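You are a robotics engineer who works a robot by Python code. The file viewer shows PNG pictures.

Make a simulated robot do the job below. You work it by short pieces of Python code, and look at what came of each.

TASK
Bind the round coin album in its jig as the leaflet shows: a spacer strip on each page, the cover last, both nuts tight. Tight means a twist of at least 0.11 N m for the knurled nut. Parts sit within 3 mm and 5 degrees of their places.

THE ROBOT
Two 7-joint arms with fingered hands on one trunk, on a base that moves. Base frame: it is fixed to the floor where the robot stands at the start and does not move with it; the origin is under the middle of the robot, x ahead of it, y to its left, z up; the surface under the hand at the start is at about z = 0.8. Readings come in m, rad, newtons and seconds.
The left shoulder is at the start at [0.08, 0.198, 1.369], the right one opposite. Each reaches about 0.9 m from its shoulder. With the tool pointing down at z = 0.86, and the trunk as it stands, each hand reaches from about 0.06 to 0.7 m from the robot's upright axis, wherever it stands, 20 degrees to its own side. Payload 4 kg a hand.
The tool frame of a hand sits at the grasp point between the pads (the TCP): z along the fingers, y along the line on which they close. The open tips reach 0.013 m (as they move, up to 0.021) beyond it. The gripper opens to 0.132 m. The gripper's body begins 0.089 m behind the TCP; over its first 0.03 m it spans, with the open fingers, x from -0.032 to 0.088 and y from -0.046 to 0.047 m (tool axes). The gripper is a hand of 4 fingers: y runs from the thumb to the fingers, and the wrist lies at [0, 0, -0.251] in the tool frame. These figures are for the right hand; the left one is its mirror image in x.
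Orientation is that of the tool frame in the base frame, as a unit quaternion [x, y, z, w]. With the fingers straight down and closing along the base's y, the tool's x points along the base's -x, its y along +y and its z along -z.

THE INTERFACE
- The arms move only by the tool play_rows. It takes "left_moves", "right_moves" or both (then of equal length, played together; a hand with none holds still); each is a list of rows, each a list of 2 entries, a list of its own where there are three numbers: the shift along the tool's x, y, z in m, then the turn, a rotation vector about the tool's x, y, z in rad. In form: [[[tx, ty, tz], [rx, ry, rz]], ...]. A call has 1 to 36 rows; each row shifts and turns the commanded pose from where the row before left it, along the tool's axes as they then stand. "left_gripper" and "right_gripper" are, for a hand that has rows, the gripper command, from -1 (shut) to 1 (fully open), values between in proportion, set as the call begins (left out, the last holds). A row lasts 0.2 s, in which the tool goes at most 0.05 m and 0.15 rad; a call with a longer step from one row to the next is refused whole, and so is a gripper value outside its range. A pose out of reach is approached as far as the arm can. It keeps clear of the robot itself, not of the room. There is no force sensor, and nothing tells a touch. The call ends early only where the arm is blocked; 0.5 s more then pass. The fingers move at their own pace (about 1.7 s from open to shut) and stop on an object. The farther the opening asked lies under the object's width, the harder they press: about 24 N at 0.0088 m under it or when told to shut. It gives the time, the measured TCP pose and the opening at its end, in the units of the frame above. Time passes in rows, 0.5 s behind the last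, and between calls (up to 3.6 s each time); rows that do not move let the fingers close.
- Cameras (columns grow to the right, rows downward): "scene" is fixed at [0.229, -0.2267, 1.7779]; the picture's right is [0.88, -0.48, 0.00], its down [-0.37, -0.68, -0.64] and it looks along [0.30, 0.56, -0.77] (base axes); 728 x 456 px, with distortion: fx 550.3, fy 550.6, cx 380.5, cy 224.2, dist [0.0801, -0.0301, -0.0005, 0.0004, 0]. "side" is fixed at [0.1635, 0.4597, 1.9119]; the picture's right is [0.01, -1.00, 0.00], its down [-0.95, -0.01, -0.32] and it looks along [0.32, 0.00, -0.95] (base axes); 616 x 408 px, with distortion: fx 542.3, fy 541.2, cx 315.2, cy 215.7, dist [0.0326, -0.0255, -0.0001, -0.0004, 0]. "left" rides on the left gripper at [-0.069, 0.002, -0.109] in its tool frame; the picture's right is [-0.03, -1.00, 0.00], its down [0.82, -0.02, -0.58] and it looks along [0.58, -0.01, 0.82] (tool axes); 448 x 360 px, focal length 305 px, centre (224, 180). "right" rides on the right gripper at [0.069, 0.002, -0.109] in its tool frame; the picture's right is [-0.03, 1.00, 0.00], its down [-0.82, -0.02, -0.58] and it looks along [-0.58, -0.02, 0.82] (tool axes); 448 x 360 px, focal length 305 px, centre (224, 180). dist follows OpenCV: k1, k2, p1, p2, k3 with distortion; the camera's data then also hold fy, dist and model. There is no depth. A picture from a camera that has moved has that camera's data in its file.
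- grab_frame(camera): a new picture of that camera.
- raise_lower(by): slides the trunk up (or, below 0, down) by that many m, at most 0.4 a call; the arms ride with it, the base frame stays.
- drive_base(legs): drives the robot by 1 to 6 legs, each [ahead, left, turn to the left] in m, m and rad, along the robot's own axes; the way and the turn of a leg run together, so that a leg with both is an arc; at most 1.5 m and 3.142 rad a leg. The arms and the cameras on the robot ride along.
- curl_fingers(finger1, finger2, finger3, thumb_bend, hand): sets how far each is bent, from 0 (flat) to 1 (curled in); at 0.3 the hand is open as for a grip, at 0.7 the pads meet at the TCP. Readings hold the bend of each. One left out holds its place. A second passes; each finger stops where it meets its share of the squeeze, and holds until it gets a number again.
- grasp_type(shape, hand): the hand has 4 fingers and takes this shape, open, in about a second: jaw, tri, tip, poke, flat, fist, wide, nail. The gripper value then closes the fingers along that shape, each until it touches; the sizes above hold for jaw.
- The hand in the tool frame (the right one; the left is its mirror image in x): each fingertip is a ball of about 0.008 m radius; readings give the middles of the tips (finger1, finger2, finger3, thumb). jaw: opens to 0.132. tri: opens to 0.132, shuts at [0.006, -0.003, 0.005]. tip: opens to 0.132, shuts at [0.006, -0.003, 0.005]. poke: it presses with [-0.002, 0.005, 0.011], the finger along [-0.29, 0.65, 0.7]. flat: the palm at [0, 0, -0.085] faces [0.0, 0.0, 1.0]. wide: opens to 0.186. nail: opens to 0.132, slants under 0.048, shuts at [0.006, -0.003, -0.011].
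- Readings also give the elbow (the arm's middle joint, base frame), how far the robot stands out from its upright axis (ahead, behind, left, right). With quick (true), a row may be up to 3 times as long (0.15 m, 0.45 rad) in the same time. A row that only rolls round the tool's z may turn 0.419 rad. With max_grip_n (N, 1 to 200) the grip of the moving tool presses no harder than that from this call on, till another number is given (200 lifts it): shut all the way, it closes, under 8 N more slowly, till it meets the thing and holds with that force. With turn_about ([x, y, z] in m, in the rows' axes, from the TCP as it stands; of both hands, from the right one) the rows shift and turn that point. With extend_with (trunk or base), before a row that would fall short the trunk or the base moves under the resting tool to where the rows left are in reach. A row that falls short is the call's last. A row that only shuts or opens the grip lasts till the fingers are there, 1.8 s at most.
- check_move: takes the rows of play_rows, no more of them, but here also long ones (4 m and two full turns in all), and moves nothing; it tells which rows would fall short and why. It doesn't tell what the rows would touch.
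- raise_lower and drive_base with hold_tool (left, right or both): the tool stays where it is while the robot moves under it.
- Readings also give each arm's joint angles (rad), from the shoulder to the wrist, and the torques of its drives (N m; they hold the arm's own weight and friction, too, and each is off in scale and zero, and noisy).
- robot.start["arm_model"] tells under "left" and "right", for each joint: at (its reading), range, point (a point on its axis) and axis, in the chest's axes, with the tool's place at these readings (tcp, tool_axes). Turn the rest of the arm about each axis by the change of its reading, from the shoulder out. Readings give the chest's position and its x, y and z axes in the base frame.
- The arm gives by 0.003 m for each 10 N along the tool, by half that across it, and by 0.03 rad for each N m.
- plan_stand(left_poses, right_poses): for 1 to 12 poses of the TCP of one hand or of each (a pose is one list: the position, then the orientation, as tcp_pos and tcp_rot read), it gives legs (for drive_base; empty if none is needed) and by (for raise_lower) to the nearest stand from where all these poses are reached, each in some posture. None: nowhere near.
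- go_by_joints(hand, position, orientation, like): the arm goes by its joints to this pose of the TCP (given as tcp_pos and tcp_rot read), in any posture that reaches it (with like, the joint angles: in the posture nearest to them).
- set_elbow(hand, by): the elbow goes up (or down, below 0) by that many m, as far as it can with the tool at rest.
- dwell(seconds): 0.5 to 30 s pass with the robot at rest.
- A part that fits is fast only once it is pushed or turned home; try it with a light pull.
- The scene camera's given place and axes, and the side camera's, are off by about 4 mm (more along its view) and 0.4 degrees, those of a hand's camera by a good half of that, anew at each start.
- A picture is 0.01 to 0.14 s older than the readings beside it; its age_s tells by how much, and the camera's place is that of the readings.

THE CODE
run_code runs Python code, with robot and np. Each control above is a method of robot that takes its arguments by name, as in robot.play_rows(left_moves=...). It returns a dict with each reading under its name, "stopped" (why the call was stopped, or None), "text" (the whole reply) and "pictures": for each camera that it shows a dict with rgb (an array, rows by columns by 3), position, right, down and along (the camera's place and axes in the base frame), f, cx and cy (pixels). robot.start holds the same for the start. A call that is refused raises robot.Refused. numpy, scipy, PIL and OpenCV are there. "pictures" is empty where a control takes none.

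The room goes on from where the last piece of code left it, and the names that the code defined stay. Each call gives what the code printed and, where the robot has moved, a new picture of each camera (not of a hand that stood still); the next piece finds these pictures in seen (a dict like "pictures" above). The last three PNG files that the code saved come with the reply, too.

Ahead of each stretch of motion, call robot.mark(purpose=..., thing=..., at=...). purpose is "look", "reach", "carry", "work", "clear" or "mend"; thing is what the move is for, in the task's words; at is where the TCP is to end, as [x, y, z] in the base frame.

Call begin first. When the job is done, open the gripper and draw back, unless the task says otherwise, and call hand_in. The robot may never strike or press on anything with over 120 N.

Request:
begin()

```text
The code runs in /workdir/runs/start0.
time: 0.0
left_tcp_pos: [0.1715, 0.4743, 1.0218]
left_tcp_rot: [0.0, 1.0, -0.001, -0.001]
left_grip_width: 0.1319
left_shape: jaw
left_bend: [0.3, 0.3, 0.3, 0.3]
left_fingertips: [[-0.0185, 0.0743, 0.0058], [0.0183, 0.0739, 0.0044], [0.0181, -0.0744, 0.0056], [-0.0184, -0.0735, 0.0052]]
left_joint angles: [1.253, -0.911, 1.618, 1.353, 1.848, 2.859, 2.164]
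left_joint torques: [-0.11, 4.29, 11.37, 6.2, 0.0, 0.01, -0.06]
left_elbow: [0.0813, 0.2008, 1.1613]
right_tcp_pos: [0.6342, 0.0513, 1.1122]
right_tcp_rot: [0.0, 1.0, -0.001, 0.0]
right_grip_width: 0.1319
right_shape: jaw
right_bend: [0.3, 0.3, 0.3, 0.3]
right_fingertips: [[0.0176, 0.0731, 0.0059], [-0.0182, 0.0738, 0.0056], [-0.0181, -0.0739, 0.0042], [0.0181, -0.0736, 0.0046]]
right_joint angles: [-0.422, 0.99, 0.326, 0.684, 2.025, 2.663, 0.876]
right_joint torques: [-0.02, 26.93, 13.9, 9.6, -0.08, -0.08, -0.01]
right_elbow: [0.3658, -0.0705, 1.2694]
trunk travel left (down, up): [-0.779, 0.061]
robot x, y, heading: [0.0026, 0.0008, 0.002]
stands out: [0.694, 0.275, 0.558, 0.286]
chest position: [0.0029, 0.0018, 1.3692]
chest axes: [[1.0, 0.0, -0.0021], [0.0, 1.0, -0.0012], [0.0021, 0.0012, 1.0]]
at 0 s; pictures: scene, right, left, side
```

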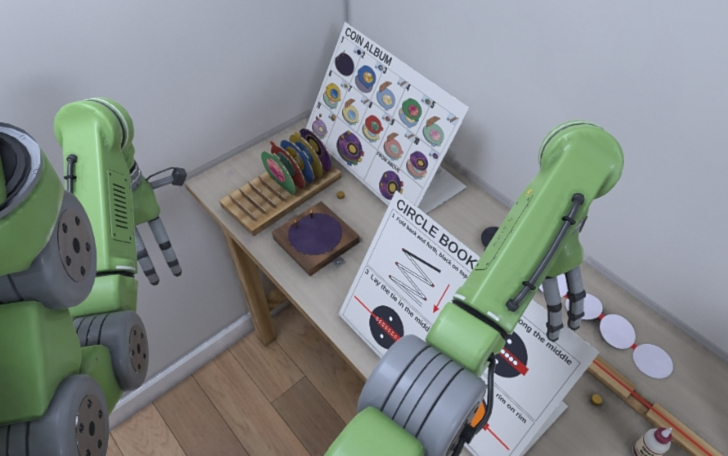

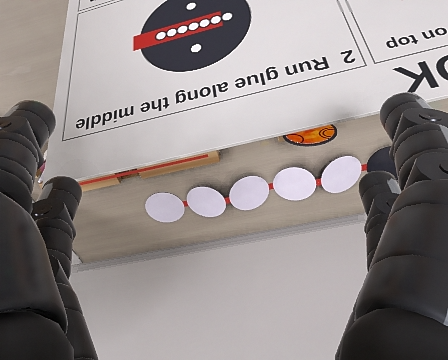

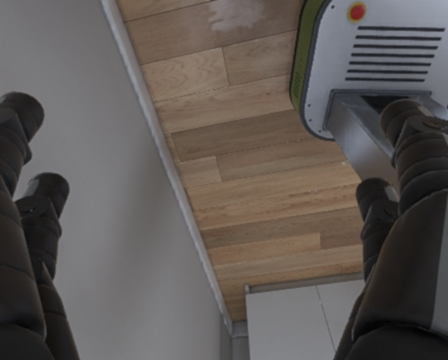

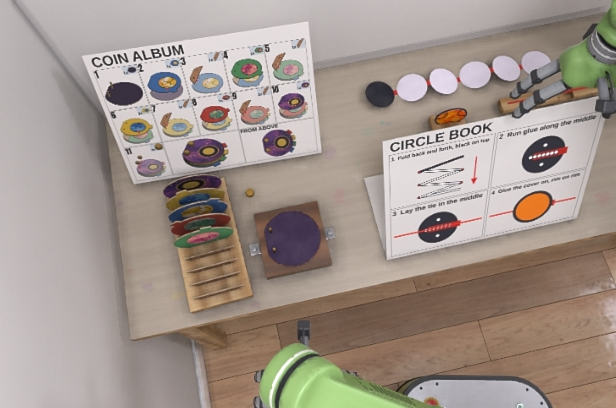

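```python
import cv2, json
from PIL import Image
def save(img,name,box=None,s=1):
    a=img
    if box: a=a[box[1]:box[3],box[0]:box[2]]
    a=cv2.resize(a,None,fx=s,fy=s,interpolation=cv2.INTER_CUBIC)
    Image.fromarray(a).save(name)
P=robot.start['pictures']
for k in P: print(k,{a:b for a,b in P[k].items() if a!='rgb'})
print({k:v for k,v in robot.start.items() if k not in('pictures','text')})
save(P['side']['rgb'],'a.png',(70,10,340,200),5)
save(P['side']['rgb'],'b.png',(150,160,360,320),6)
save(P['scene']['rgb'],'c.png',(200,10,480,290),4)
```

```text
scene {'position': array([ 0.229 , -0.2267,  1.7779]), 'right': array([ 0.8795, -0.4759,  0.    ]), 'down': array([-0.3662, -0.6768, -0.6386]), 'along': array([ 0.3039,  0.5616, -0.7695]), 'f': 550.3, 'cx': 380.5, 'cy': 224.2, 'fy': 550.6, 'dist': array([ 0.0801, -0.0301, -0.0005,  0.0004,  0.    ]), 'model': 'radial', 'age_s': 0.058}
right {'position': array([0.5649, 0.0541, 1.2189]), 'right': array([ 0.0249,  0.9997, -0.0023]), 'down': array([ 0.8167, -0.0191,  0.5767]), 'along': array([ 0.5765, -0.0162, -0.8169]), 'f': 305.4, 'cx': 224.0, 'cy': 180.0, 'age_s': 0.024}
left {'position': array([0.2415, 0.4751, 1.1311]), 'right': array([ 0.0269, -0.9997,  0.0014]), 'down': array([-0.8149, -0.021 ,  0.5793]), 'along': array([-0.579 , -0.0167, -0.8151]), 'f': 305.4, 'cx': 224.0, 'cy': 180.0, 'age_s': 0.04}
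side {'position': array([0.1635, 0.4597, 1.9119]), 'right': array([ 0.0093, -1.    ,  0.    ]), 'down': array([-0.9482, -0.0088, -0.3177]), 'along': array([ 0.3177,  0.003 , -0.9482]), 'f': 542.3, 'cx': 315.2, 'cy': 215.7, 'fy': 541.2, 'dist': array([ 0.0326, -0.0255, -0.0001, -0.0004,  0.    ]), 'model': 'radial', 'age_s': 0.075}
{'stopped': None, 'time': 0.0, 'left_tcp_pos': [0.1715, 0.4743, 1.0218], 'left_tcp_rot': [0.0, 1.0, -0.001, -0.001], 'left_grip_width': 0.1319, 'left_shape': 'jaw', 'left_bend': [0.3, 0.3, 0.3, 0.3], 'left_fingertips': [[-0.0185, 0.0743, 0.0058], [0.0183, 0.0739, 0.0044], [0.0181, -0.0744, 0.0056], [-0.0184, -0.0735, 0.0052]], 'left_joint angles': [1.253, -0.911, 1.618, 1.353, 1.848, 2.859, 2.164], 'left_joint torques': [-0.11, 4.29, 11.37, 6.2, 0.0, 0.01, -0.06], 'left_elbow': [0.0813, 0.2008, 1.1613], 'right_tcp_pos': [0.6342, 0.0513, 1.1122], 'right_tcp_rot': [0.0, 1.0, -0.001, 0.0], 'right_grip_width': 0.1319, 'right_shape': 'jaw', 'right_bend': [0.3, 0.3, 0.3, 0.3], 'right_fingertips': [[0.0176, 0.0731, 0.0059], [-0.0182, 0.0738, 0.0056], [-0.0181, -0.0739, 0.0042], [0.0181, -0.0736, 0.0046]], 'right_joint angles': [-0.422, 0.99, 0.326, 0.684, 2.025, 2.663, 0.876], 'right_joint torques': [-0.02, 26.93, 13.9, 9.6, -0.08, -0.08, -0.01], 'right_elbow': [0.3658, -0.0705, 1.2694], 'trunk travel left (down, up)': [-0.779, 0.061], 'robot x, y, heading': [0.0026, 0.0008, 0.002], 'stands out': [0.694, 0.275, 0.558, 0.286], 'chest position': [0.0029, 0.0018, 1.3692], 'chest axes': [[1.0, 0.0, -0.0021], [0.0, 1.0, -0.0012], [0.0021, 0.0012, 1.0]], 'arm_model': {'left': {'at': [1.25402, -0.91019, 1.61775, 1.35315, 1.84848, 2.85937, 2.16456], 'range': [[-1.8675, 1.8675], [-1.15192, 2.16421], [-0.45379, 1.65806], [0.03491, 2.56563], [-2.86234, 2.86234],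 [-2.86234, 2.86234], [-3.00197, 3.00197]], 'point': [[0.0769, 0.1958, 0.1006], [0.0772, 0.1959, 0.0005], [0.0361, 0.07, -0.1027], [0.0788, 0.1999, -0.2067], [0.1109, 0.2978, -0.1924], [0.1677, 0.4717, -0.0944], [0.1679, 0.4718, -0.1644]], 'axis': [[-0.0021, -0.0012, 1.0], [0.9502, -0.3115, 0.0016], [0.9502, -0.3115, 0.0016], [0.9502, -0.3115, 0.0016], [-0.2739, -0.8379, -0.4721], [-0.4862, -0.7184, 0.4976], [-0.0031, -0.0015, 1.0]], 'slides': [False, False, False, False, False, False, False], 'tcp': [0.1685, 0.472, -0.3458], 'tool_axes': [[-1.0, 0.0001, -0.0031], [0.0001, 1.0, 0.0015], [0.0031, 0.0015, -1.0]]}, 'right': {'at': [-0.42237, 0.98978, 0.32707, 0.68365, 2.02458, 2.66285, 0.87633], 'range': [[-1.8675, 1.8675], [-1.15192, 2.16421], [-0.45379, 1.65806], [0.03491, 2.56563], [-2.86234, 2.86234], [-2.86234, 2.86234], [-3.00197, 3.00197]], 'point': [[0.0769, -0.1993, 0.1001], [0.0772, -0.1992, 0.0001], [0.2054, -0.1415, -0.0918], [0.3619, -0.0712, -0.0987], [0.4566, -0.0287, -0.0905], [0.6284, 0.0486, -0.0037], [0.6287, 0.0487, -0.0737]], 'axis': [[0.0021, 0.0012, -1.0], [0.4099, -0.9121, -0.0002], [0.4099, -0.9121, -0.0002], [0.4099, -0.9121, -0.0002], [0.8284, 0.3721, 0.4188], [0.5559, 0.6662, -0.4972], [0.0033, 0.0017, -1.0]], 'slides': [False, False, False, False, False, False, False], 'tcp': [0.6293, 0.049, -0.255], 'tool_axes': [[-1.0, 0.0, -0.0033], [0.0, 1.0, 0.0017], [0.0033, 0.0017, -1.0]]}}}
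at 0 s; pictures: a.png, b.png, c.png
```

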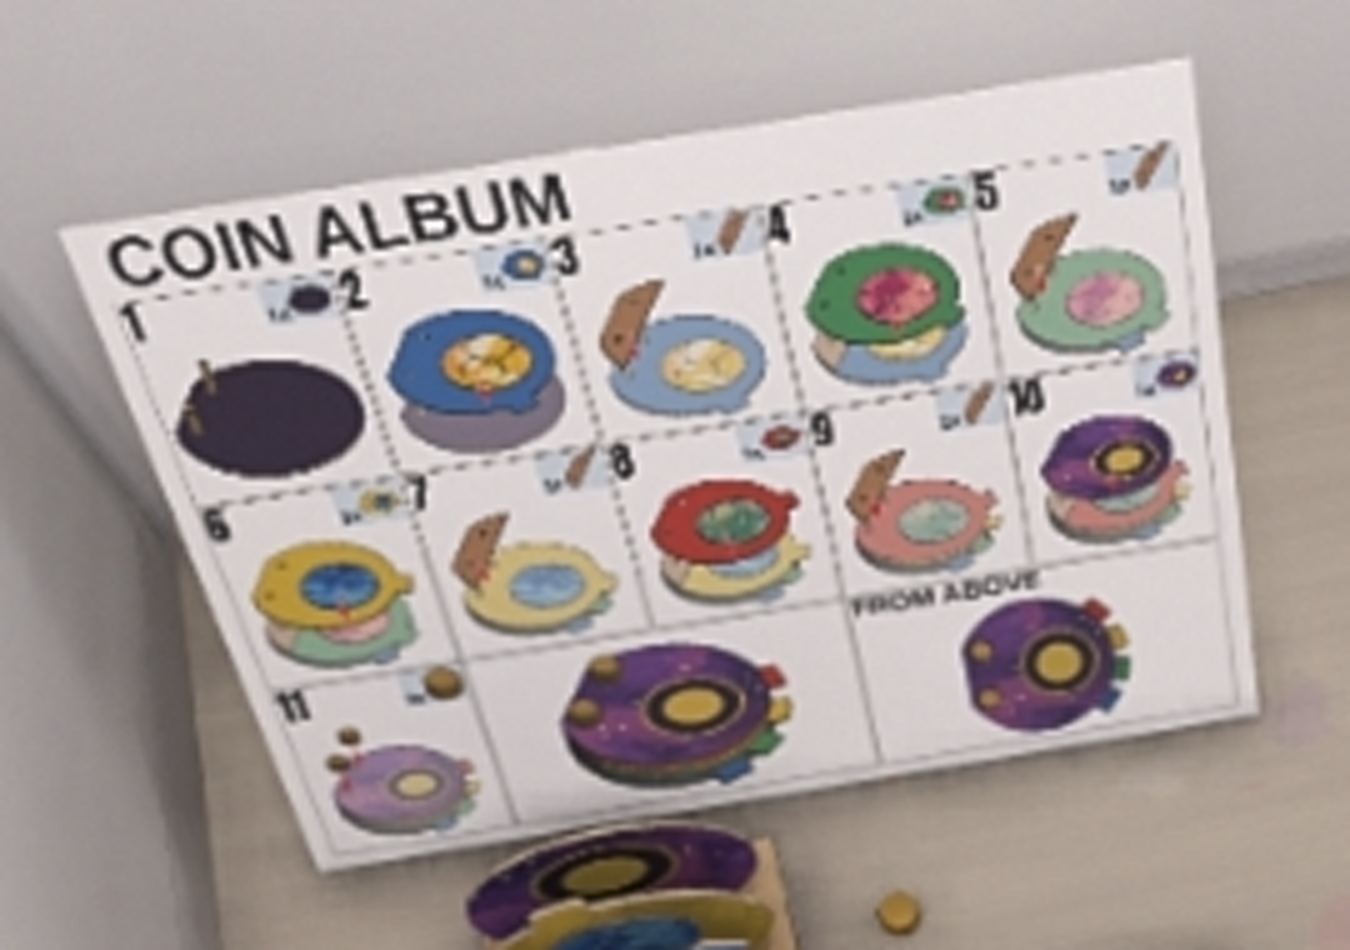

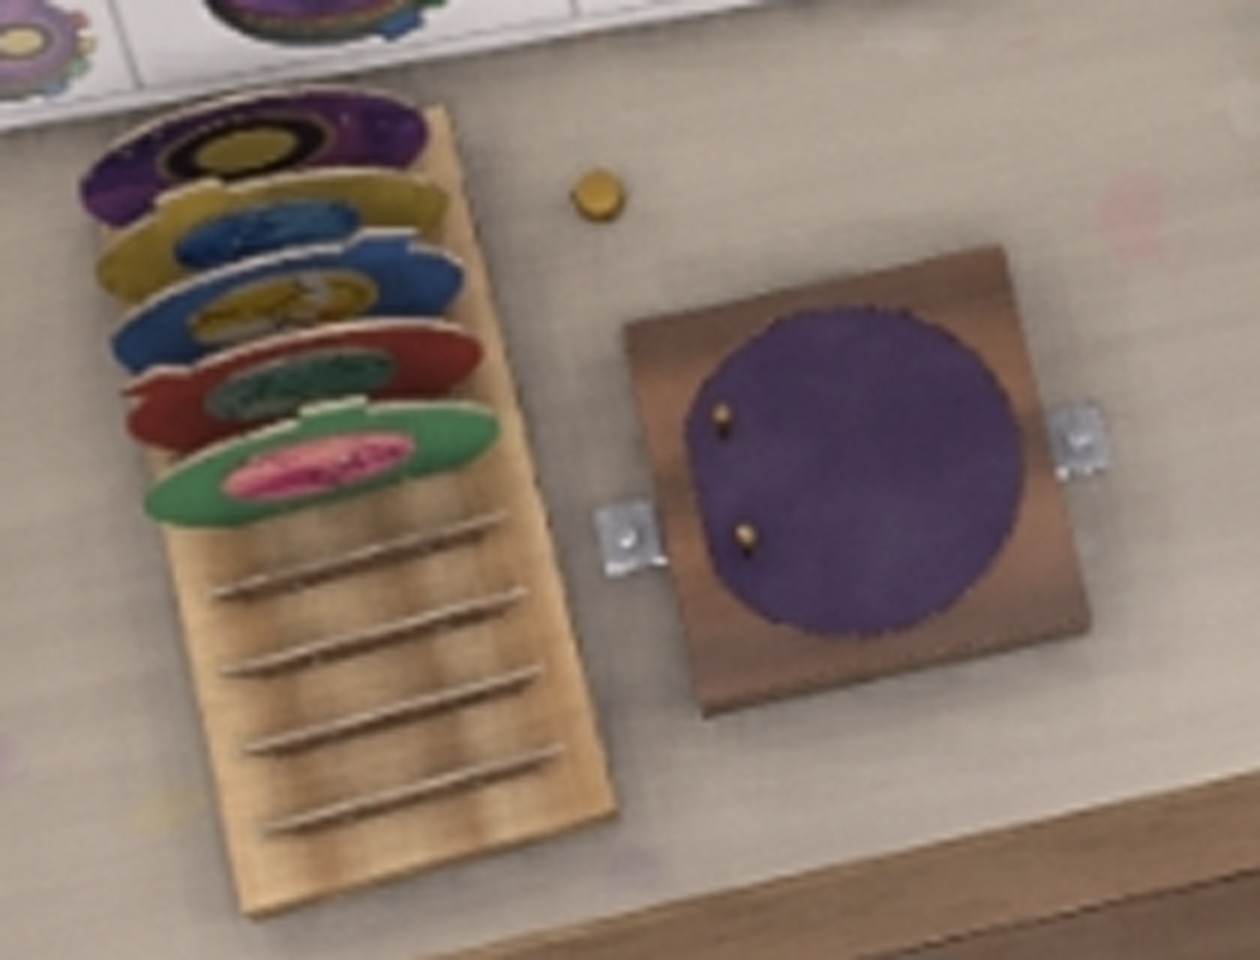

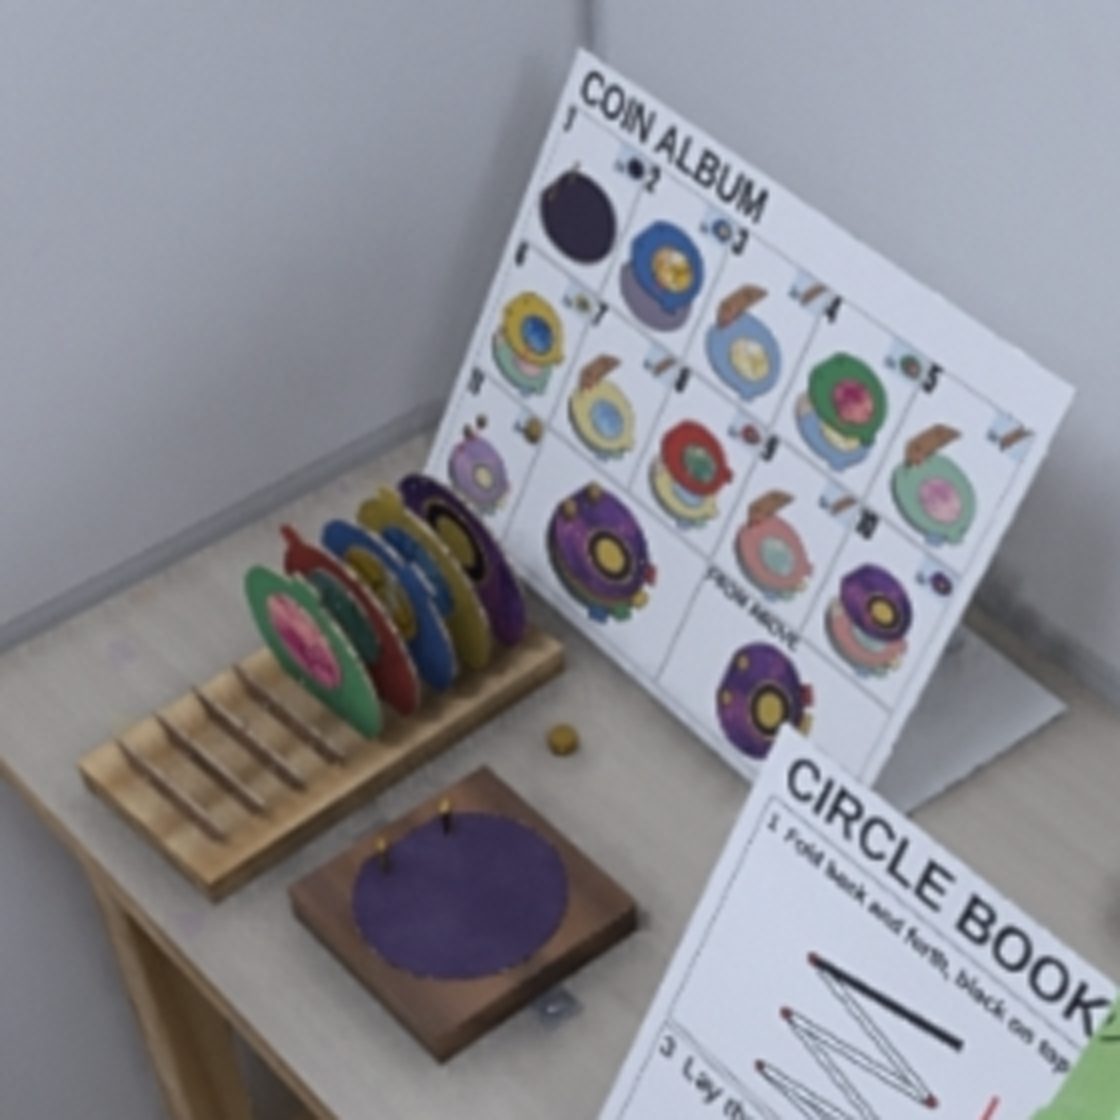

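```python
def grab(cam,n=1):
    fr=[];p=None
    for i in range(n):
        r=robot.grab_frame(camera=cam)
        p=r['pictures'][cam]; fr.append(p['rgb'].astype(np.float32))
    p=dict(p); p['rgb']=np.clip(np.mean(fr,0)+.5,0,255).astype(np.uint8); p['avg']=np.mean(fr,0)
    return p
S0=grab('scene',8); D0=grab('side',8)
save(S0['rgb'],'a.png',None,2)
save(D0['rgb'],'b.png',None,2)
save(S0['rgb'],'c.png',(500,250,728,456),5)
r=robot.grab_frame(camera='side'); print(r['text'])
```

```text
taken
at 0 s; pictures: a.png, b.png, c.png
```

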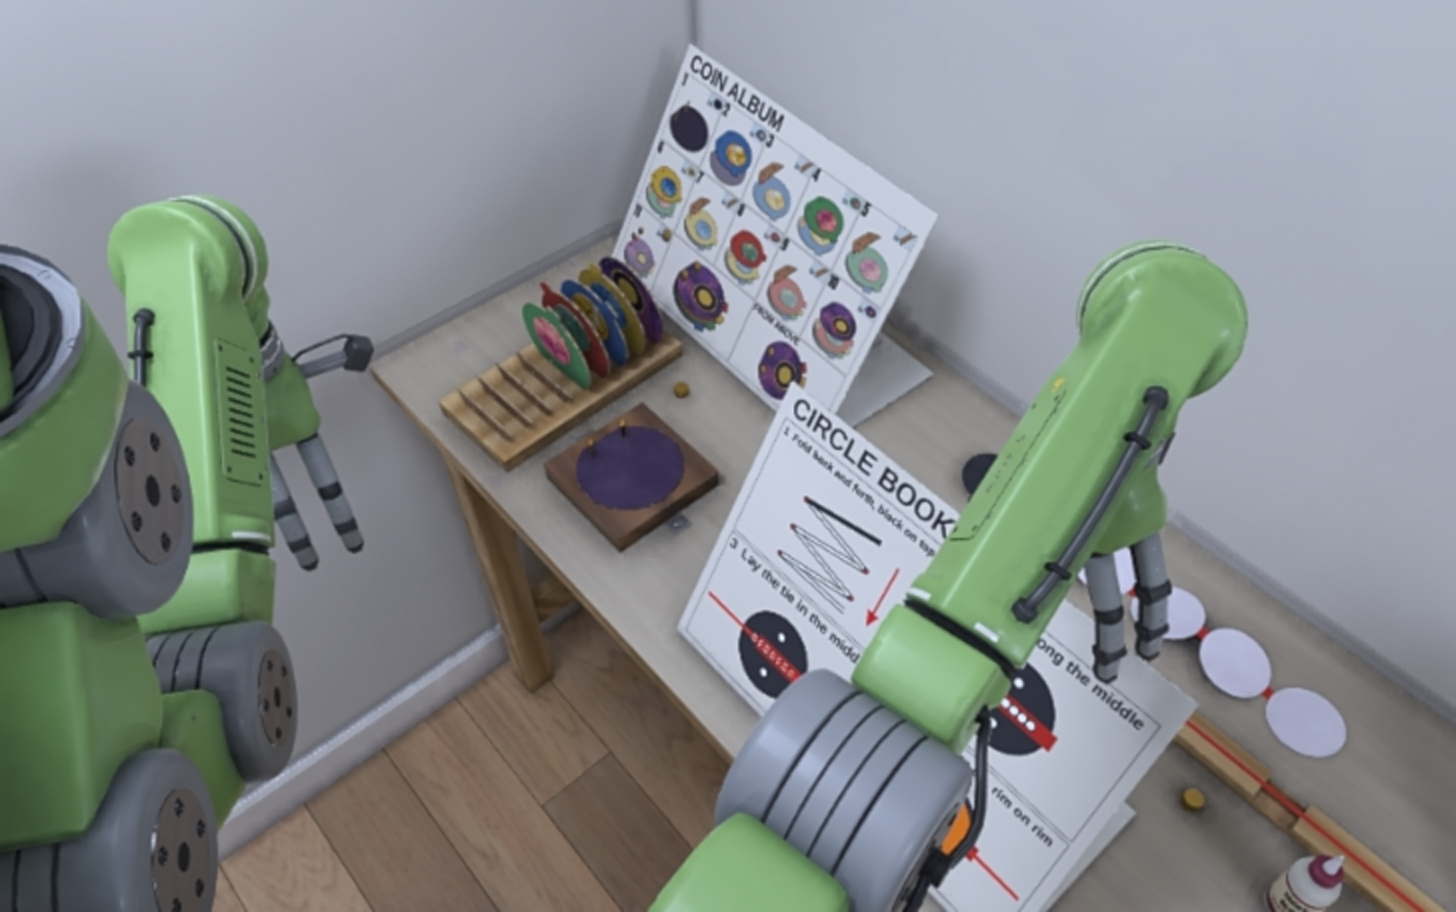

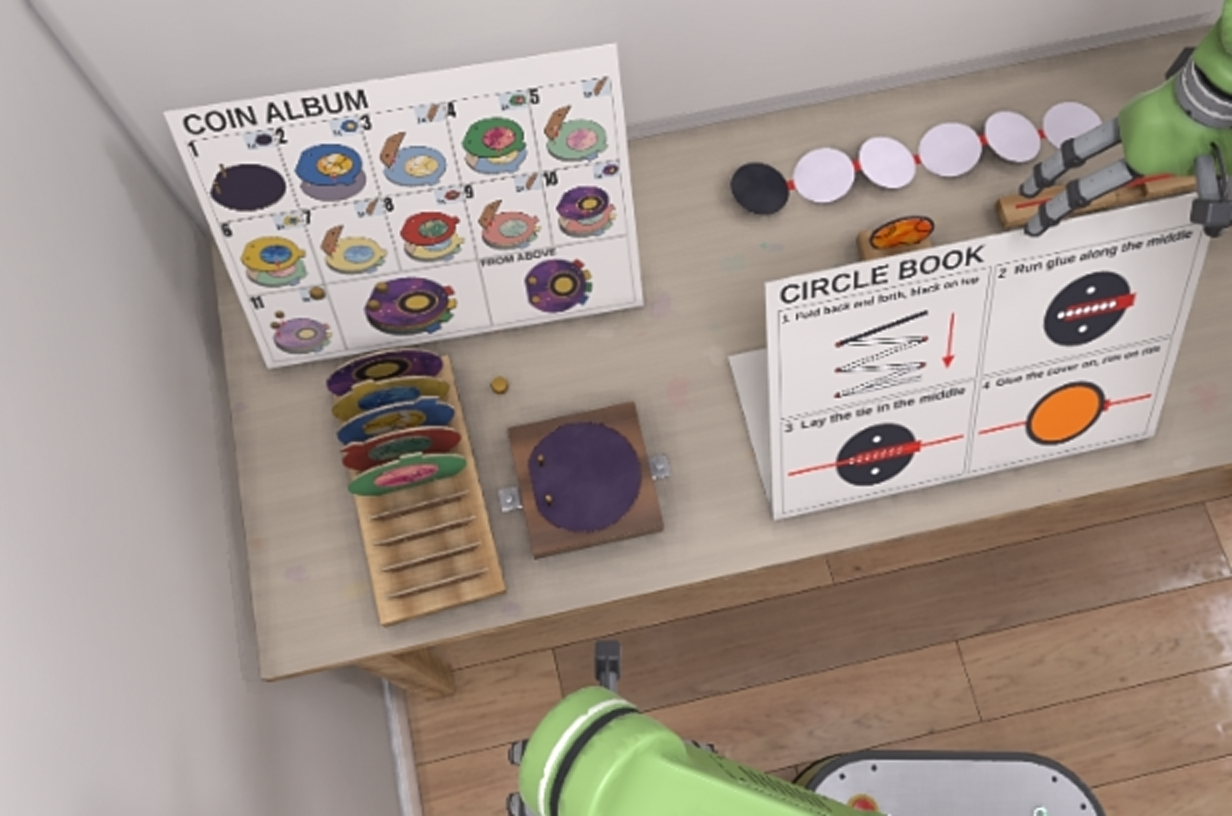

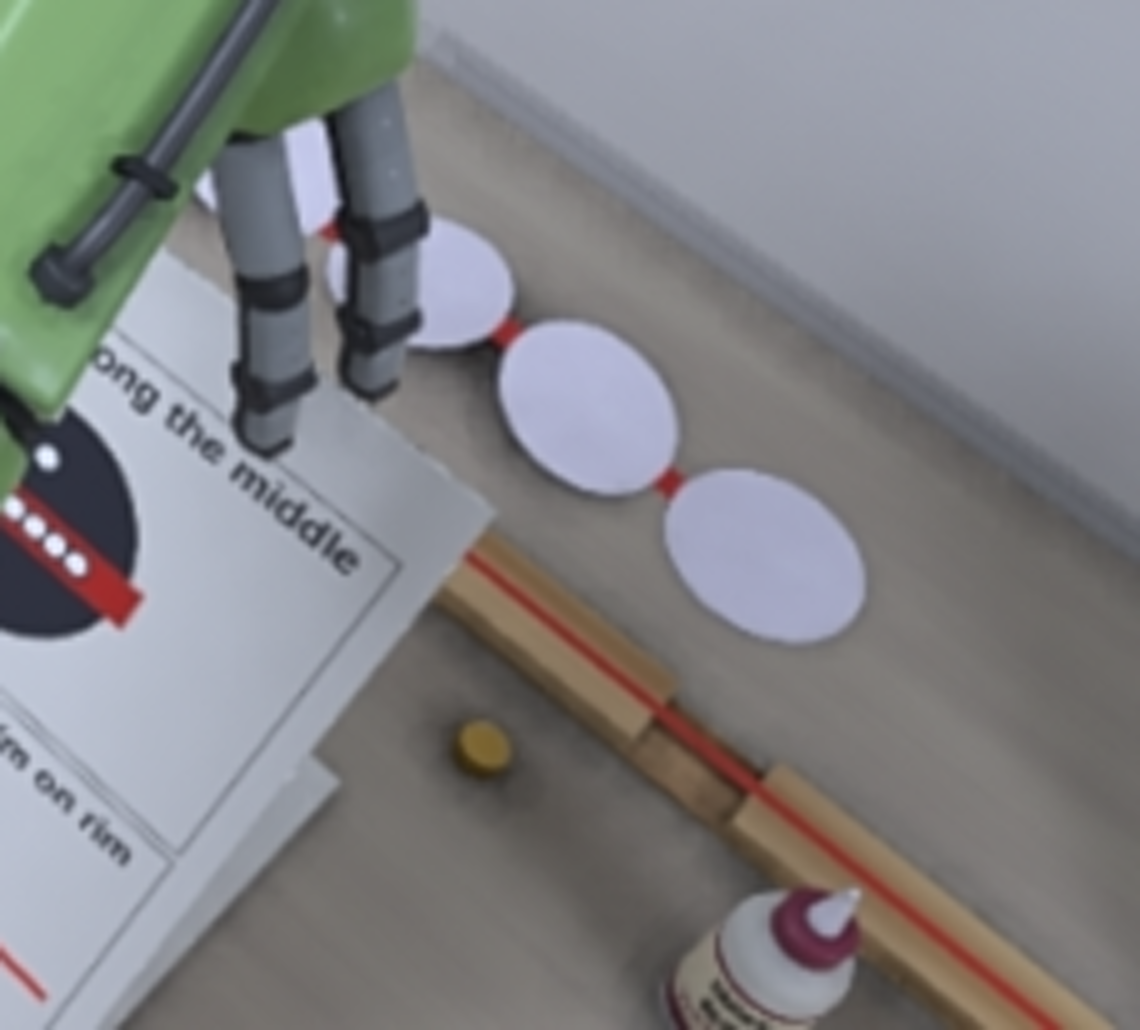

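```python
def camK(p):
    return np.array([[p['f'],0,p['cx']],[0,p.get('fy',p['f']),p['cy']],[0,0,1.]]), np.array(p.get('dist',np.zeros(5)),float)
def camR(p):
    R=np.array([p['right'],p['down'],p['along']],float)
    u,_,vt=np.linalg.svd(R); return u@vt
def ray(p,uv):
    K,d=camK(p)
    n=cv2.undistortPoints(np.array([[uv]],float),K,d)[0,0]
    v=camR(p).T@np.array([n[0],n[1],1.]); return np.array(p['position'],float), v/np.linalg.norm(v)
def proj(p,X):
    K,d=camK(p); X=np.atleast_2d(np.array(X,float))
    Xc=(X-p['position'])@camR(p).T
    return cv2.projectPoints(Xc,np.zeros(3),np.zeros(3),K,d)[0][:,0]
def onz(p,uv,z):
    o,v=ray(p,uv); return o+v*(z-o[2])/v[2]
def tri(*obs):
    A=np.zeros((3,3));b=np.zeros(3);rs=[]
    for p,uv in obs:
        o,v=ray(p,uv);M=np.eye(3)-np.outer(v,v);A+=M;b+=M@o;rs.append((o,M))
    X=np.linalg.solve(A,b); return X,[float(np.linalg.norm(M@(X-o))) for o,M in rs]
def zoom(p,name,box,s,pts=None,grid=10,gain=1.0,lines=None):
    a=p['rgb'][box[1]:box[3],box[0]:box[2]]
    if gain!=1: a=np.clip(255*(a/255.)**(1/gain),0,255).astype(np.uint8)
    a=np.ascontiguousarray(cv2.resize(a,None,fx=s,fy=s,interpolation=cv2.INTER_CUBIC))
    T=lambda u,v:(int(round((u-box[0]+.5)*s-.5)),int(round((v-box[1]+.5)*s-.5)))
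    if grid:
        for u in range((box[0]//grid+1)*grid,box[2],grid):
            x=T(u,0)[0]; cv2.line(a,(x,0),(x,8),(255,255,0),1); cv2.putText(a,str(u),(x-12,20),0,.38,(255,255,0),1)
        for v in range((box[1]//grid+1)*grid,box[3],grid):
            y=T(0,v)[1]; cv2.line(a,(0,y),(8,y),(255,255,0),1); cv2.putText(a,str(v),(10,y+4),0,.38,(255,255,0),1)
    if pts is not None:
        for u,v in pts: cv2.drawMarker(a,T(u,v),(0,255,255),cv2.MARKER_CROSS,7,1)
    if lines is not None:
        for L in lines:
            cv2.polylines(a,[np.array([T(u,v) for u,v in L],np.int32)],False,(0,255,255),1)
    Image.fromarray(a).save(name)
def unz(box,s,x,y): return (box[0]+(x+.5)/s-.5, box[1]+(y+.5)/s-.5)
zoom(S0,'a.png',(210,115,370,285),7,gain=1.3)
zoom(D0,'b.png',(155,165,345,320),7,gain=1.3)
zoom(D0,'c.png',(80,50,330,190),6,gain=1.0,grid=0)
```

```text
at 0 s; pictures: a.png, b.png, c.png
```

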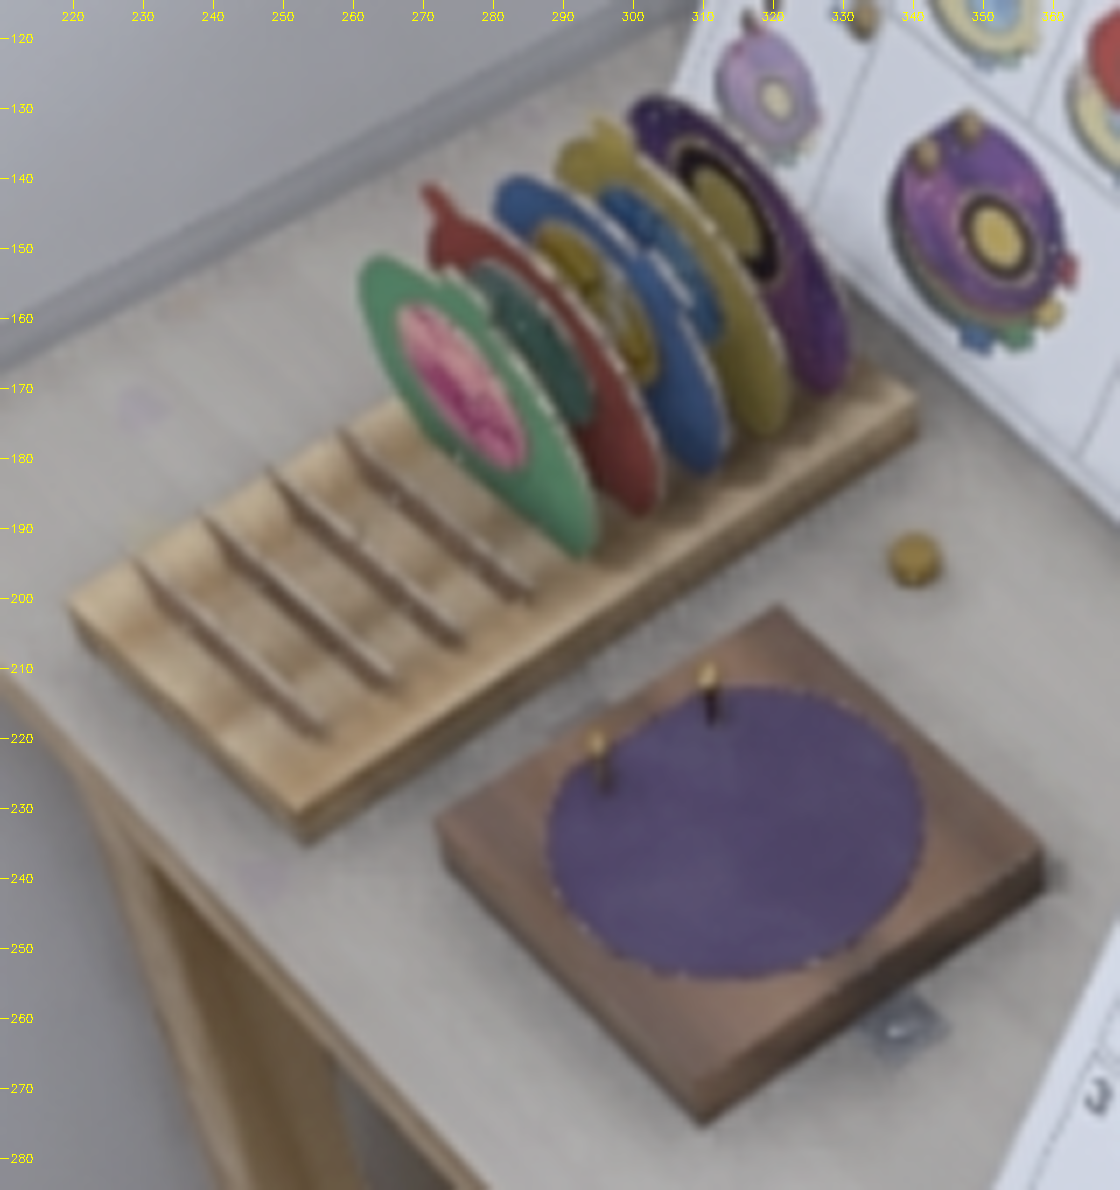

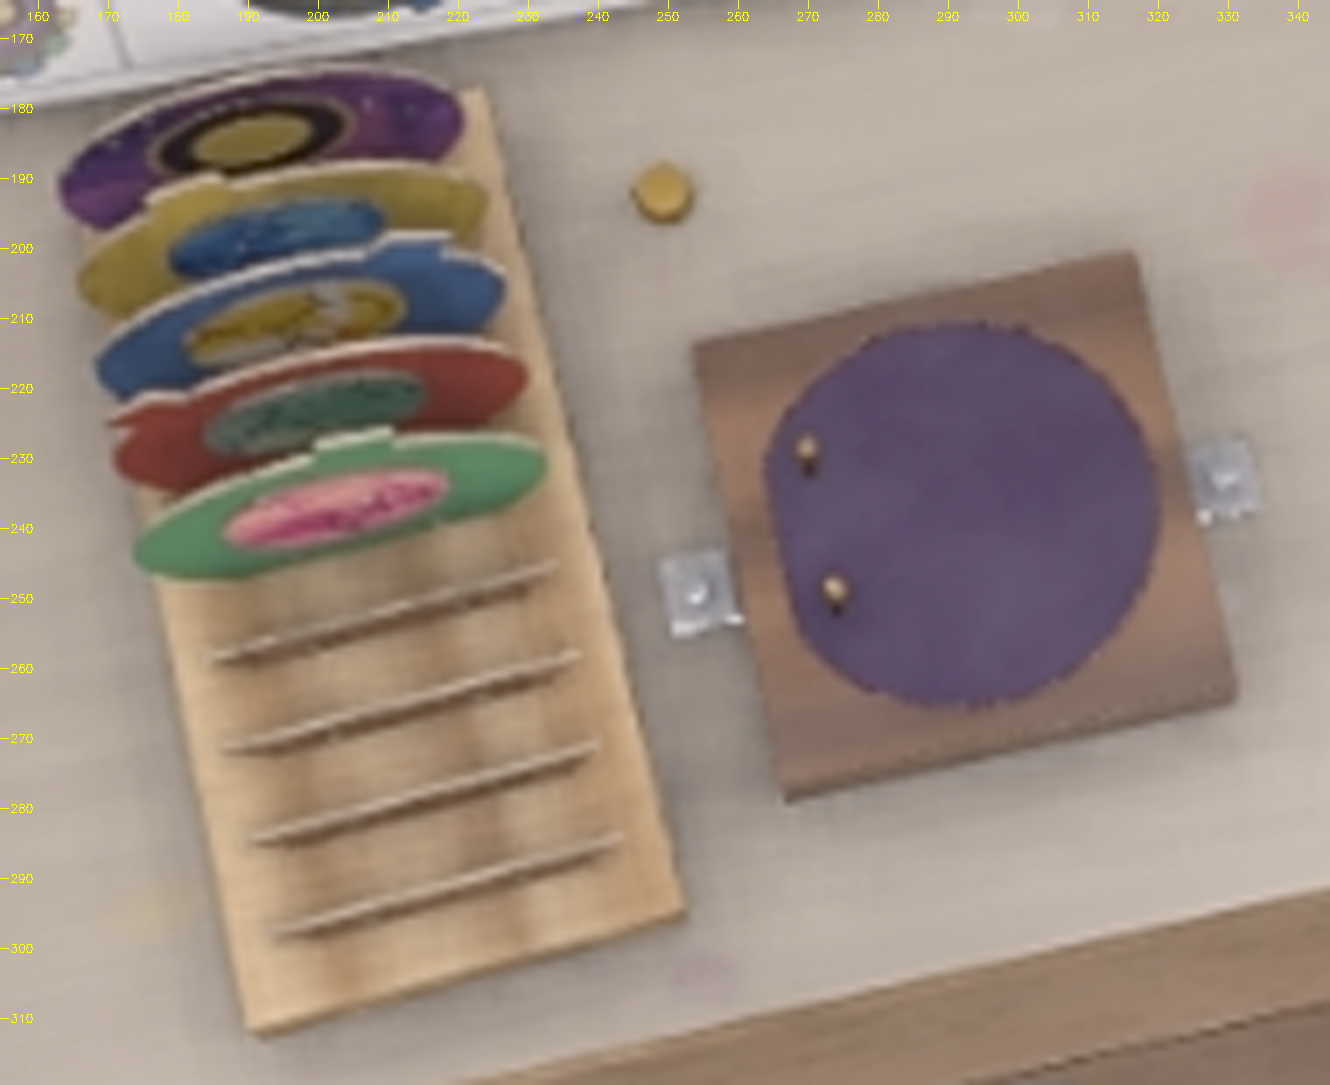

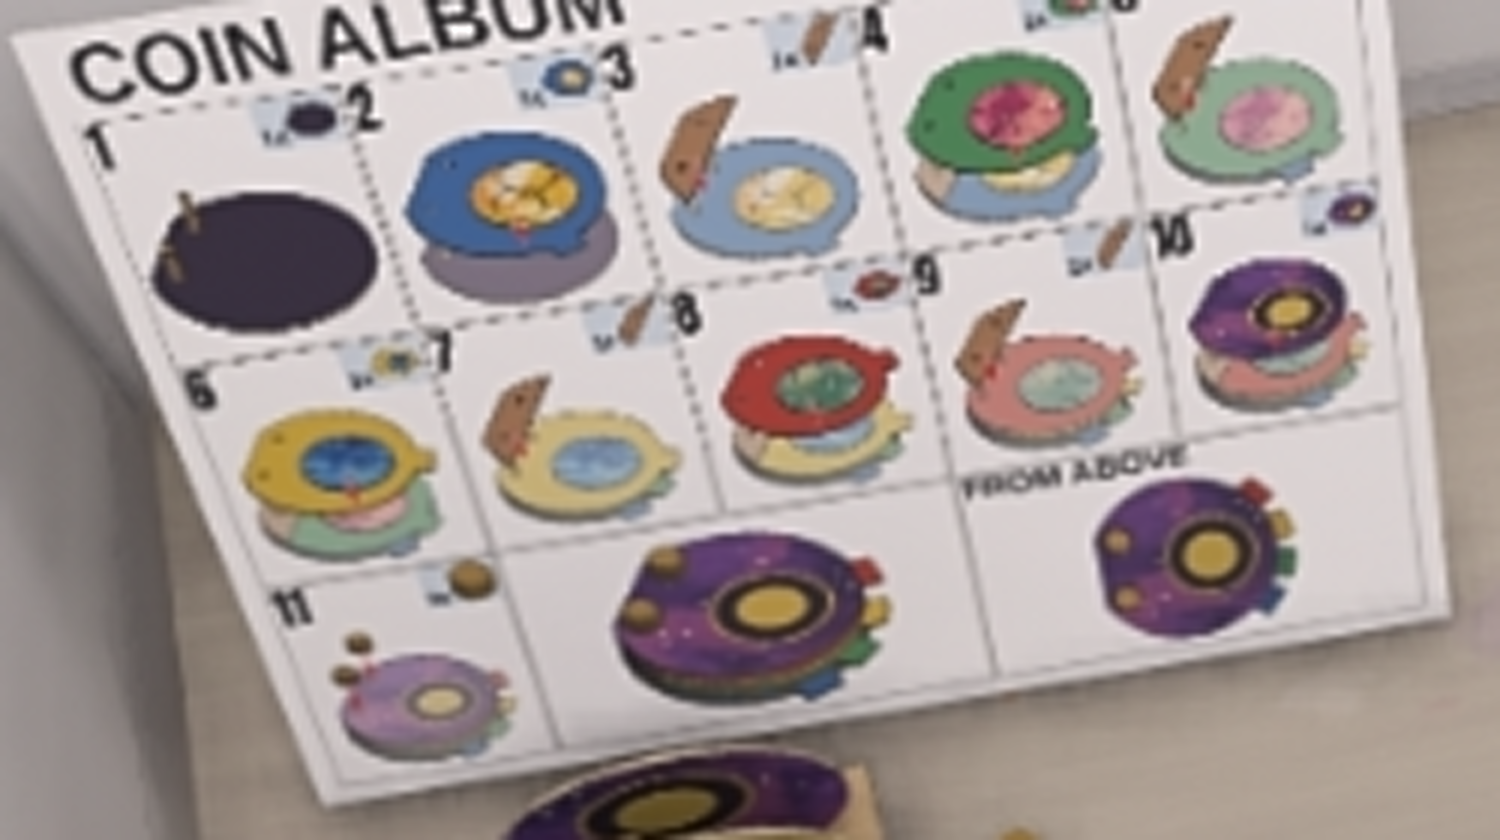

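```python
np.set_printoptions(precision=4,suppress=True,linewidth=150)
bs=(210,115,370,285); bd=(155,165,345,320)
s=lambda x,y:(S0,unz(bs,7,x,y)); d=lambda x,y:(D0,unz(bd,7,x,y))
pairs={'jig_farleft':(s(779,602),d(692,345)),'jig_farright':(s(1046,850),d(1135,250)),'jig_nearright':(s(703,1099),d(1240,697)),'jig_nearleft':(s(434,821),d(784,795)),
'postfar_top':(s(708,676),d(806,448)),'postnear_top':(s(597,742),d(834,588)),'postfar_b':(s(712,720),d(810,470)),'postnear_b':(s(606,790),d(837,609)),
'nut':(s(915,555),d(662,190)),
'rack_nl':(s(66,603),d(249,1030)),'rack_nr':(s(300,814),d(686,908)),'rack_fr':(s(917,396),d(484,88)),
'sp1_l':(s(131,558),d(271,933)),'sp1_r':(s(330,730),d(626,836)),
'sp2_l':(s(202,513),d(250,838)),'sp2_r':(s(402,680),d(600,745)),
'sp3_l':(s(268,468),d(222,748)),'sp3_r':(s(470,638),d(580,654)),
'sp4_l':(s(338,427),d(210,658)),'sp4_r':(s(538,594),d(560,565)),
'green_c':(s(462,387),d(337,509)),
'green_tabl':(s(443,270),d(316,441)),'green_tabr':(s(490,308),d(393,430)),
'red_tab':(s(427,184),d(112,412)),
'blue_tabl':(s(655,250),d(388,236)),'blue_tabr':(s(695,292),d(452,236)),
}
W={}
for k,v in pairs.items():
    X,e=tri(*v); W[k]=X; print(k,X,np.round(e,4))
print('nut2',onz(S0,(596.2,399),0.81))
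for k,a,b in [('ca_tl',(689/2,44/2),(164/2,110/2)),('ca_tr',(937/2,215/2),(616/2,43/2)),('cb_tl',(790/2,384/2),(765/2,282/2)),('cb_bl',(678/2,630/2),(775/2,519/2)),('table_nl',(371/2,371/2),(262/2,680/2)),('cb_tr',(1197/2,705/2),(1211/2,193/2))]:
    X,e=tri((S0,a),(D0,b)); W[k]=X; print(k,X,np.round(e,4))
print('ca bl',onz(D0,(268/2,368/2),.8),'ca br',onz(D0,(644/2,305/2),.8))
print('cb br',onz(D0,(1153/2,437/2),.8), 'table edge',onz(D0,(1230/2,466/2),.8),onz(D0,(262/2,680/2),.8),'far',onz(D0,(640/2,140/2),.8),onz(D0,(1200/2,25/2),.8), onz(D0,(208/2,240/2),.8))
print('glue',onz(S0,(1300/2,895/2),.86),onz(S0,(1340/2,857/2),.93))
```

```text
jig_farleft [0.5209 0.5922 0.8339] [0.0063 0.0063]
jig_farright [0.5531 0.4599 0.8302] [0.007 0.007]
jig_nearright [0.4188 0.428  0.8231] [0.0045 0.0045]
jig_nearleft [0.3861 0.5597 0.832 ] [0.0049 0.0049]
postfar_top [0.4817 0.5549 0.8561] [0.0067 0.0067]
postnear_top [0.4397 0.5452 0.857 ] [0.0064 0.0064]
postfar_b [0.4813 0.5554 0.8345] [0.0069 0.0069]
postnear_b [0.44   0.5461 0.8322] [0.0064 0.0064]
nut [0.5768 0.6059 0.8158] [0.0069 0.0069]
rack_nl [0.3164 0.7088 0.8268] [0.0067 0.0067]
rack_nr [0.3524 0.5868 0.8272] [0.0064 0.0064]
rack_fr [0.6042 0.6599 0.8313] [0.0066 0.0066]
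sp1_l [0.3403 0.7007 0.8447] [0.0074 0.0074]
sp1_r [0.3707 0.6032 0.8408] [0.0062 0.0062]
sp2_l [0.3672 0.7088 0.8453] [0.0073 0.0073]
sp2_r [0.3977 0.6121 0.8409] [0.0056 0.0056]
sp3_l [0.3934 0.7191 0.8445] [0.0072 0.0072]
sp3_r [0.4241 0.6194 0.8404] [0.0061 0.0061]
sp4_l [0.4199 0.7245 0.8463] [0.0067 0.0067]
sp4_r [0.4507 0.6266 0.8408] [0.0061 0.0061]
green_c [0.4538 0.683  0.8854] [0.0064 0.0064]
green_tabl [0.4551 0.6775 0.942 ] [0.0075 0.0075]
green_tabr [0.4613 0.6583 0.9378] [0.006 0.006]
red_tab [0.4695 0.7376 0.9238] [0.0066 0.0066]
blue_tabl [0.5192 0.6648 0.9318] [0.0058 0.0058]
blue_tabr [0.524  0.6491 0.9232] [0.0044 0.0044]
nut2 [ 0.7568 -0.0596  0.81  ]
ca_tl [0.7384 0.8833 1.0704] [0.0076 0.0076]
ca_tr [0.819  0.4793 1.0684] [0.0062 0.0062]
cb_tl [0.5756 0.348  1.0665] [0.0073 0.0073]
cb_bl [0.4311 0.3115 0.8116] [0.0059 0.0059]
table_nl [0.264  0.831  0.7908] [0.007 0.007]
cb_tr [ 0.6764 -0.0524  1.0555] [0.003 0.003]
ca bl [0.6059 0.862  0.8   ] ca br [0.6864 0.4493 0.8   ]
cb br [ 0.5349 -0.0978  0.8   ] table edge [ 0.5031 -0.1742  0.8   ] [0.2701 0.8288 0.8   ] far [0.9012 0.4552 0.8   ] [ 1.0683 -0.2296  0.8   ] [0.7626 0.9479 0.8   ]
glue [ 0.7487 -0.1665  0.86  ] [ 0.7561 -0.1646  0.93  ]
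at 0 s; pictures: none, as the robot has not moved
```

```python
from scipy.spatial.transform import Rotation as Rot
from scipy.optimize import least_squares
AM=robot.start['arm_model']
def fk(h,q,chest=None,pts=False):
    m=AM[h]; R=np.eye(3); t=np.zeros(3); Pj=[];Aj=[]
    for i in range(7):
        a=np.array(m['axis'][i]);a=a/np.linalg.norm(a);p=np.array(m['point'][i])
        Pj.append(R@p+t);Aj.append(R@a)
        th=q[i]-m['at'][i]
        K=np.array([[0,-a[2],a[1]],[a[2],0,-a[0]],[-a[1],a[0],0]])
        Ri=np.eye(3)+np.sin(th)*K+(1-np.cos(th))*K@K
        t=R@(p-Ri@p)+t; R=R@Ri
    pos=R@np.array(m['tcp'])+t; Rt=R@np.array(m['tool_axes']).T
    Pj=np.array(Pj);Aj=np.array(Aj)
    if chest is not None:
        cp,cR=chest; pos=cR@pos+cp; Rt=cR@Rt; Pj=Pj@cR.T+cp; Aj=Aj@cR.T
    return (pos,Rt,Pj,Aj) if pts else (pos,Rt)
def chest_of(r): return np.array(r['chest position']),np.array(r['chest axes']).T
for h in('left','right'):
    p,R,Pj,Aj=fk(h,robot.start[h+'_joint angles'],chest_of(robot.start),True); print(p,robot.start[h+'_tcp_pos']);print(Pj)
def ik(h,pos,R,chest,q0,n=60):
    rg=np.array(AM[h]['range']); q=np.array(q0,float)
    for it in range(n):
        p,Rt,Pj,Aj=fk(h,q,chest,True)
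        e=np.r_[pos-p,0.3*Rot.from_matrix(R@Rt.T).as_rotvec()]
        if np.linalg.norm(e)<2e-4: break
        J=np.r_[np.cross(Aj,p-Pj).T,0.3*Aj.T]
        free=np.ones(7,bool)
        for k in range(3):
            Jf=J*free
            dq=Jf.T@np.linalg.solve(Jf@Jf.T+1e-4*np.eye(6),e)
            dq*=min(1,0.3/max(np.abs(dq).max(),1e-9))
            hit=((q<=rg[:,0]+.021)&(dq<0))|((q>=rg[:,1]-.021)&(dq>0))
            if not hit.any(): break
            free&=~hit
        q=np.clip(q+dq,rg[:,0]+.02,rg[:,1]-.02)
    return q,np.linalg.norm(e)
TH=np.radians(14.0)
U=np.array([np.cos(TH),np.sin(TH),0]);V=np.array([-np.sin(TH),np.cos(TH),0]);Z=np.array([0,0,1.])
RT=np.array([U,V,Z]).T
def T2B(p): return RT@np.array(p,float)
def B2T(p): return np.array(p,float)@RT
for k in W: print(k,B2T(W[k]))
zoom(S0,'a.png',(100,150,200,300),7,gain=1.3)
zoom(S0,'b.png',(500,110,640,350),5,gain=1.3)
zoom(D0,'c.png',(490,0,616,130),8,gain=1.3)
```

```text
[0.1707 0.4731 1.0223] [0.1715, 0.4743, 1.0218]
[[0.08   0.1977 1.4694]
 [0.0801 0.1977 1.3693]
 [0.0386 0.0716 1.2664]
 [0.0812 0.2013 1.1621]
 [0.1135 0.2992 1.1762]
 [0.1707 0.4732 1.2737]
 [0.1707 0.4732 1.2037]]
[0.6316 0.0504 1.1126] [0.6342, 0.0513, 1.1122]
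[[ 0.08   -0.1974  1.4694]
 [ 0.0801 -0.1974  1.3694]
 [ 0.2081 -0.1398  1.2772]
 [ 0.3647 -0.0696  1.2697]
 [ 0.4594 -0.0271  1.2776]
 [ 0.6314  0.0502  1.3639]
 [ 0.6315  0.0502  1.2939]]
jig_farleft [0.6487 0.4485 0.8339]
jig_farright [0.6479 0.3124 0.8302]
jig_nearright [0.5099 0.3139 0.8231]
jig_nearleft [0.51   0.4496 0.832 ]
postfar_top [0.6016 0.4218 0.8561]
postnear_top [0.5586 0.4226 0.857 ]
postfar_b [0.6013 0.4224 0.8345]
postnear_b [0.5591 0.4235 0.8322]
nut [0.7062 0.4483 0.8158]
rack_nl [0.4785 0.6113 0.8268]
rack_nr [0.4839 0.4841 0.8272]
rack_fr [0.7459 0.4941 0.8313]
sp1_l [0.4997 0.5976 0.8447]
sp1_r [0.5056 0.4956 0.8408]
sp2_l [0.5277 0.5989 0.8453]
sp2_r [0.5339 0.4977 0.8409]
sp3_l [0.5557 0.6026 0.8445]
sp3_r [0.5613 0.4984 0.8404]
sp4_l [0.5827 0.6014 0.8463]
sp4_r [0.5889 0.499  0.8408]
green_c [0.6055 0.5529 0.8854]
green_tabl [0.6055 0.5472 0.942 ]
green_tabr [0.6068 0.5271 0.9378]
red_tab [0.634  0.6022 0.9238]
blue_tabl [0.6646 0.5195 0.9318]
blue_tabr [0.6655 0.5031 0.9232]
ca_tl [0.9302 0.6785 1.0704]
ca_tr [0.9107 0.2669 1.0684]
cb_tl [0.6427 0.1984 1.0665]
cb_bl [0.4937 0.198  0.8116]
table_nl [0.4572 0.7424 0.7908]
cb_tr [ 0.6436 -0.2145  1.0555]
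at 0 s; pictures: a.png, b.png, c.png
```

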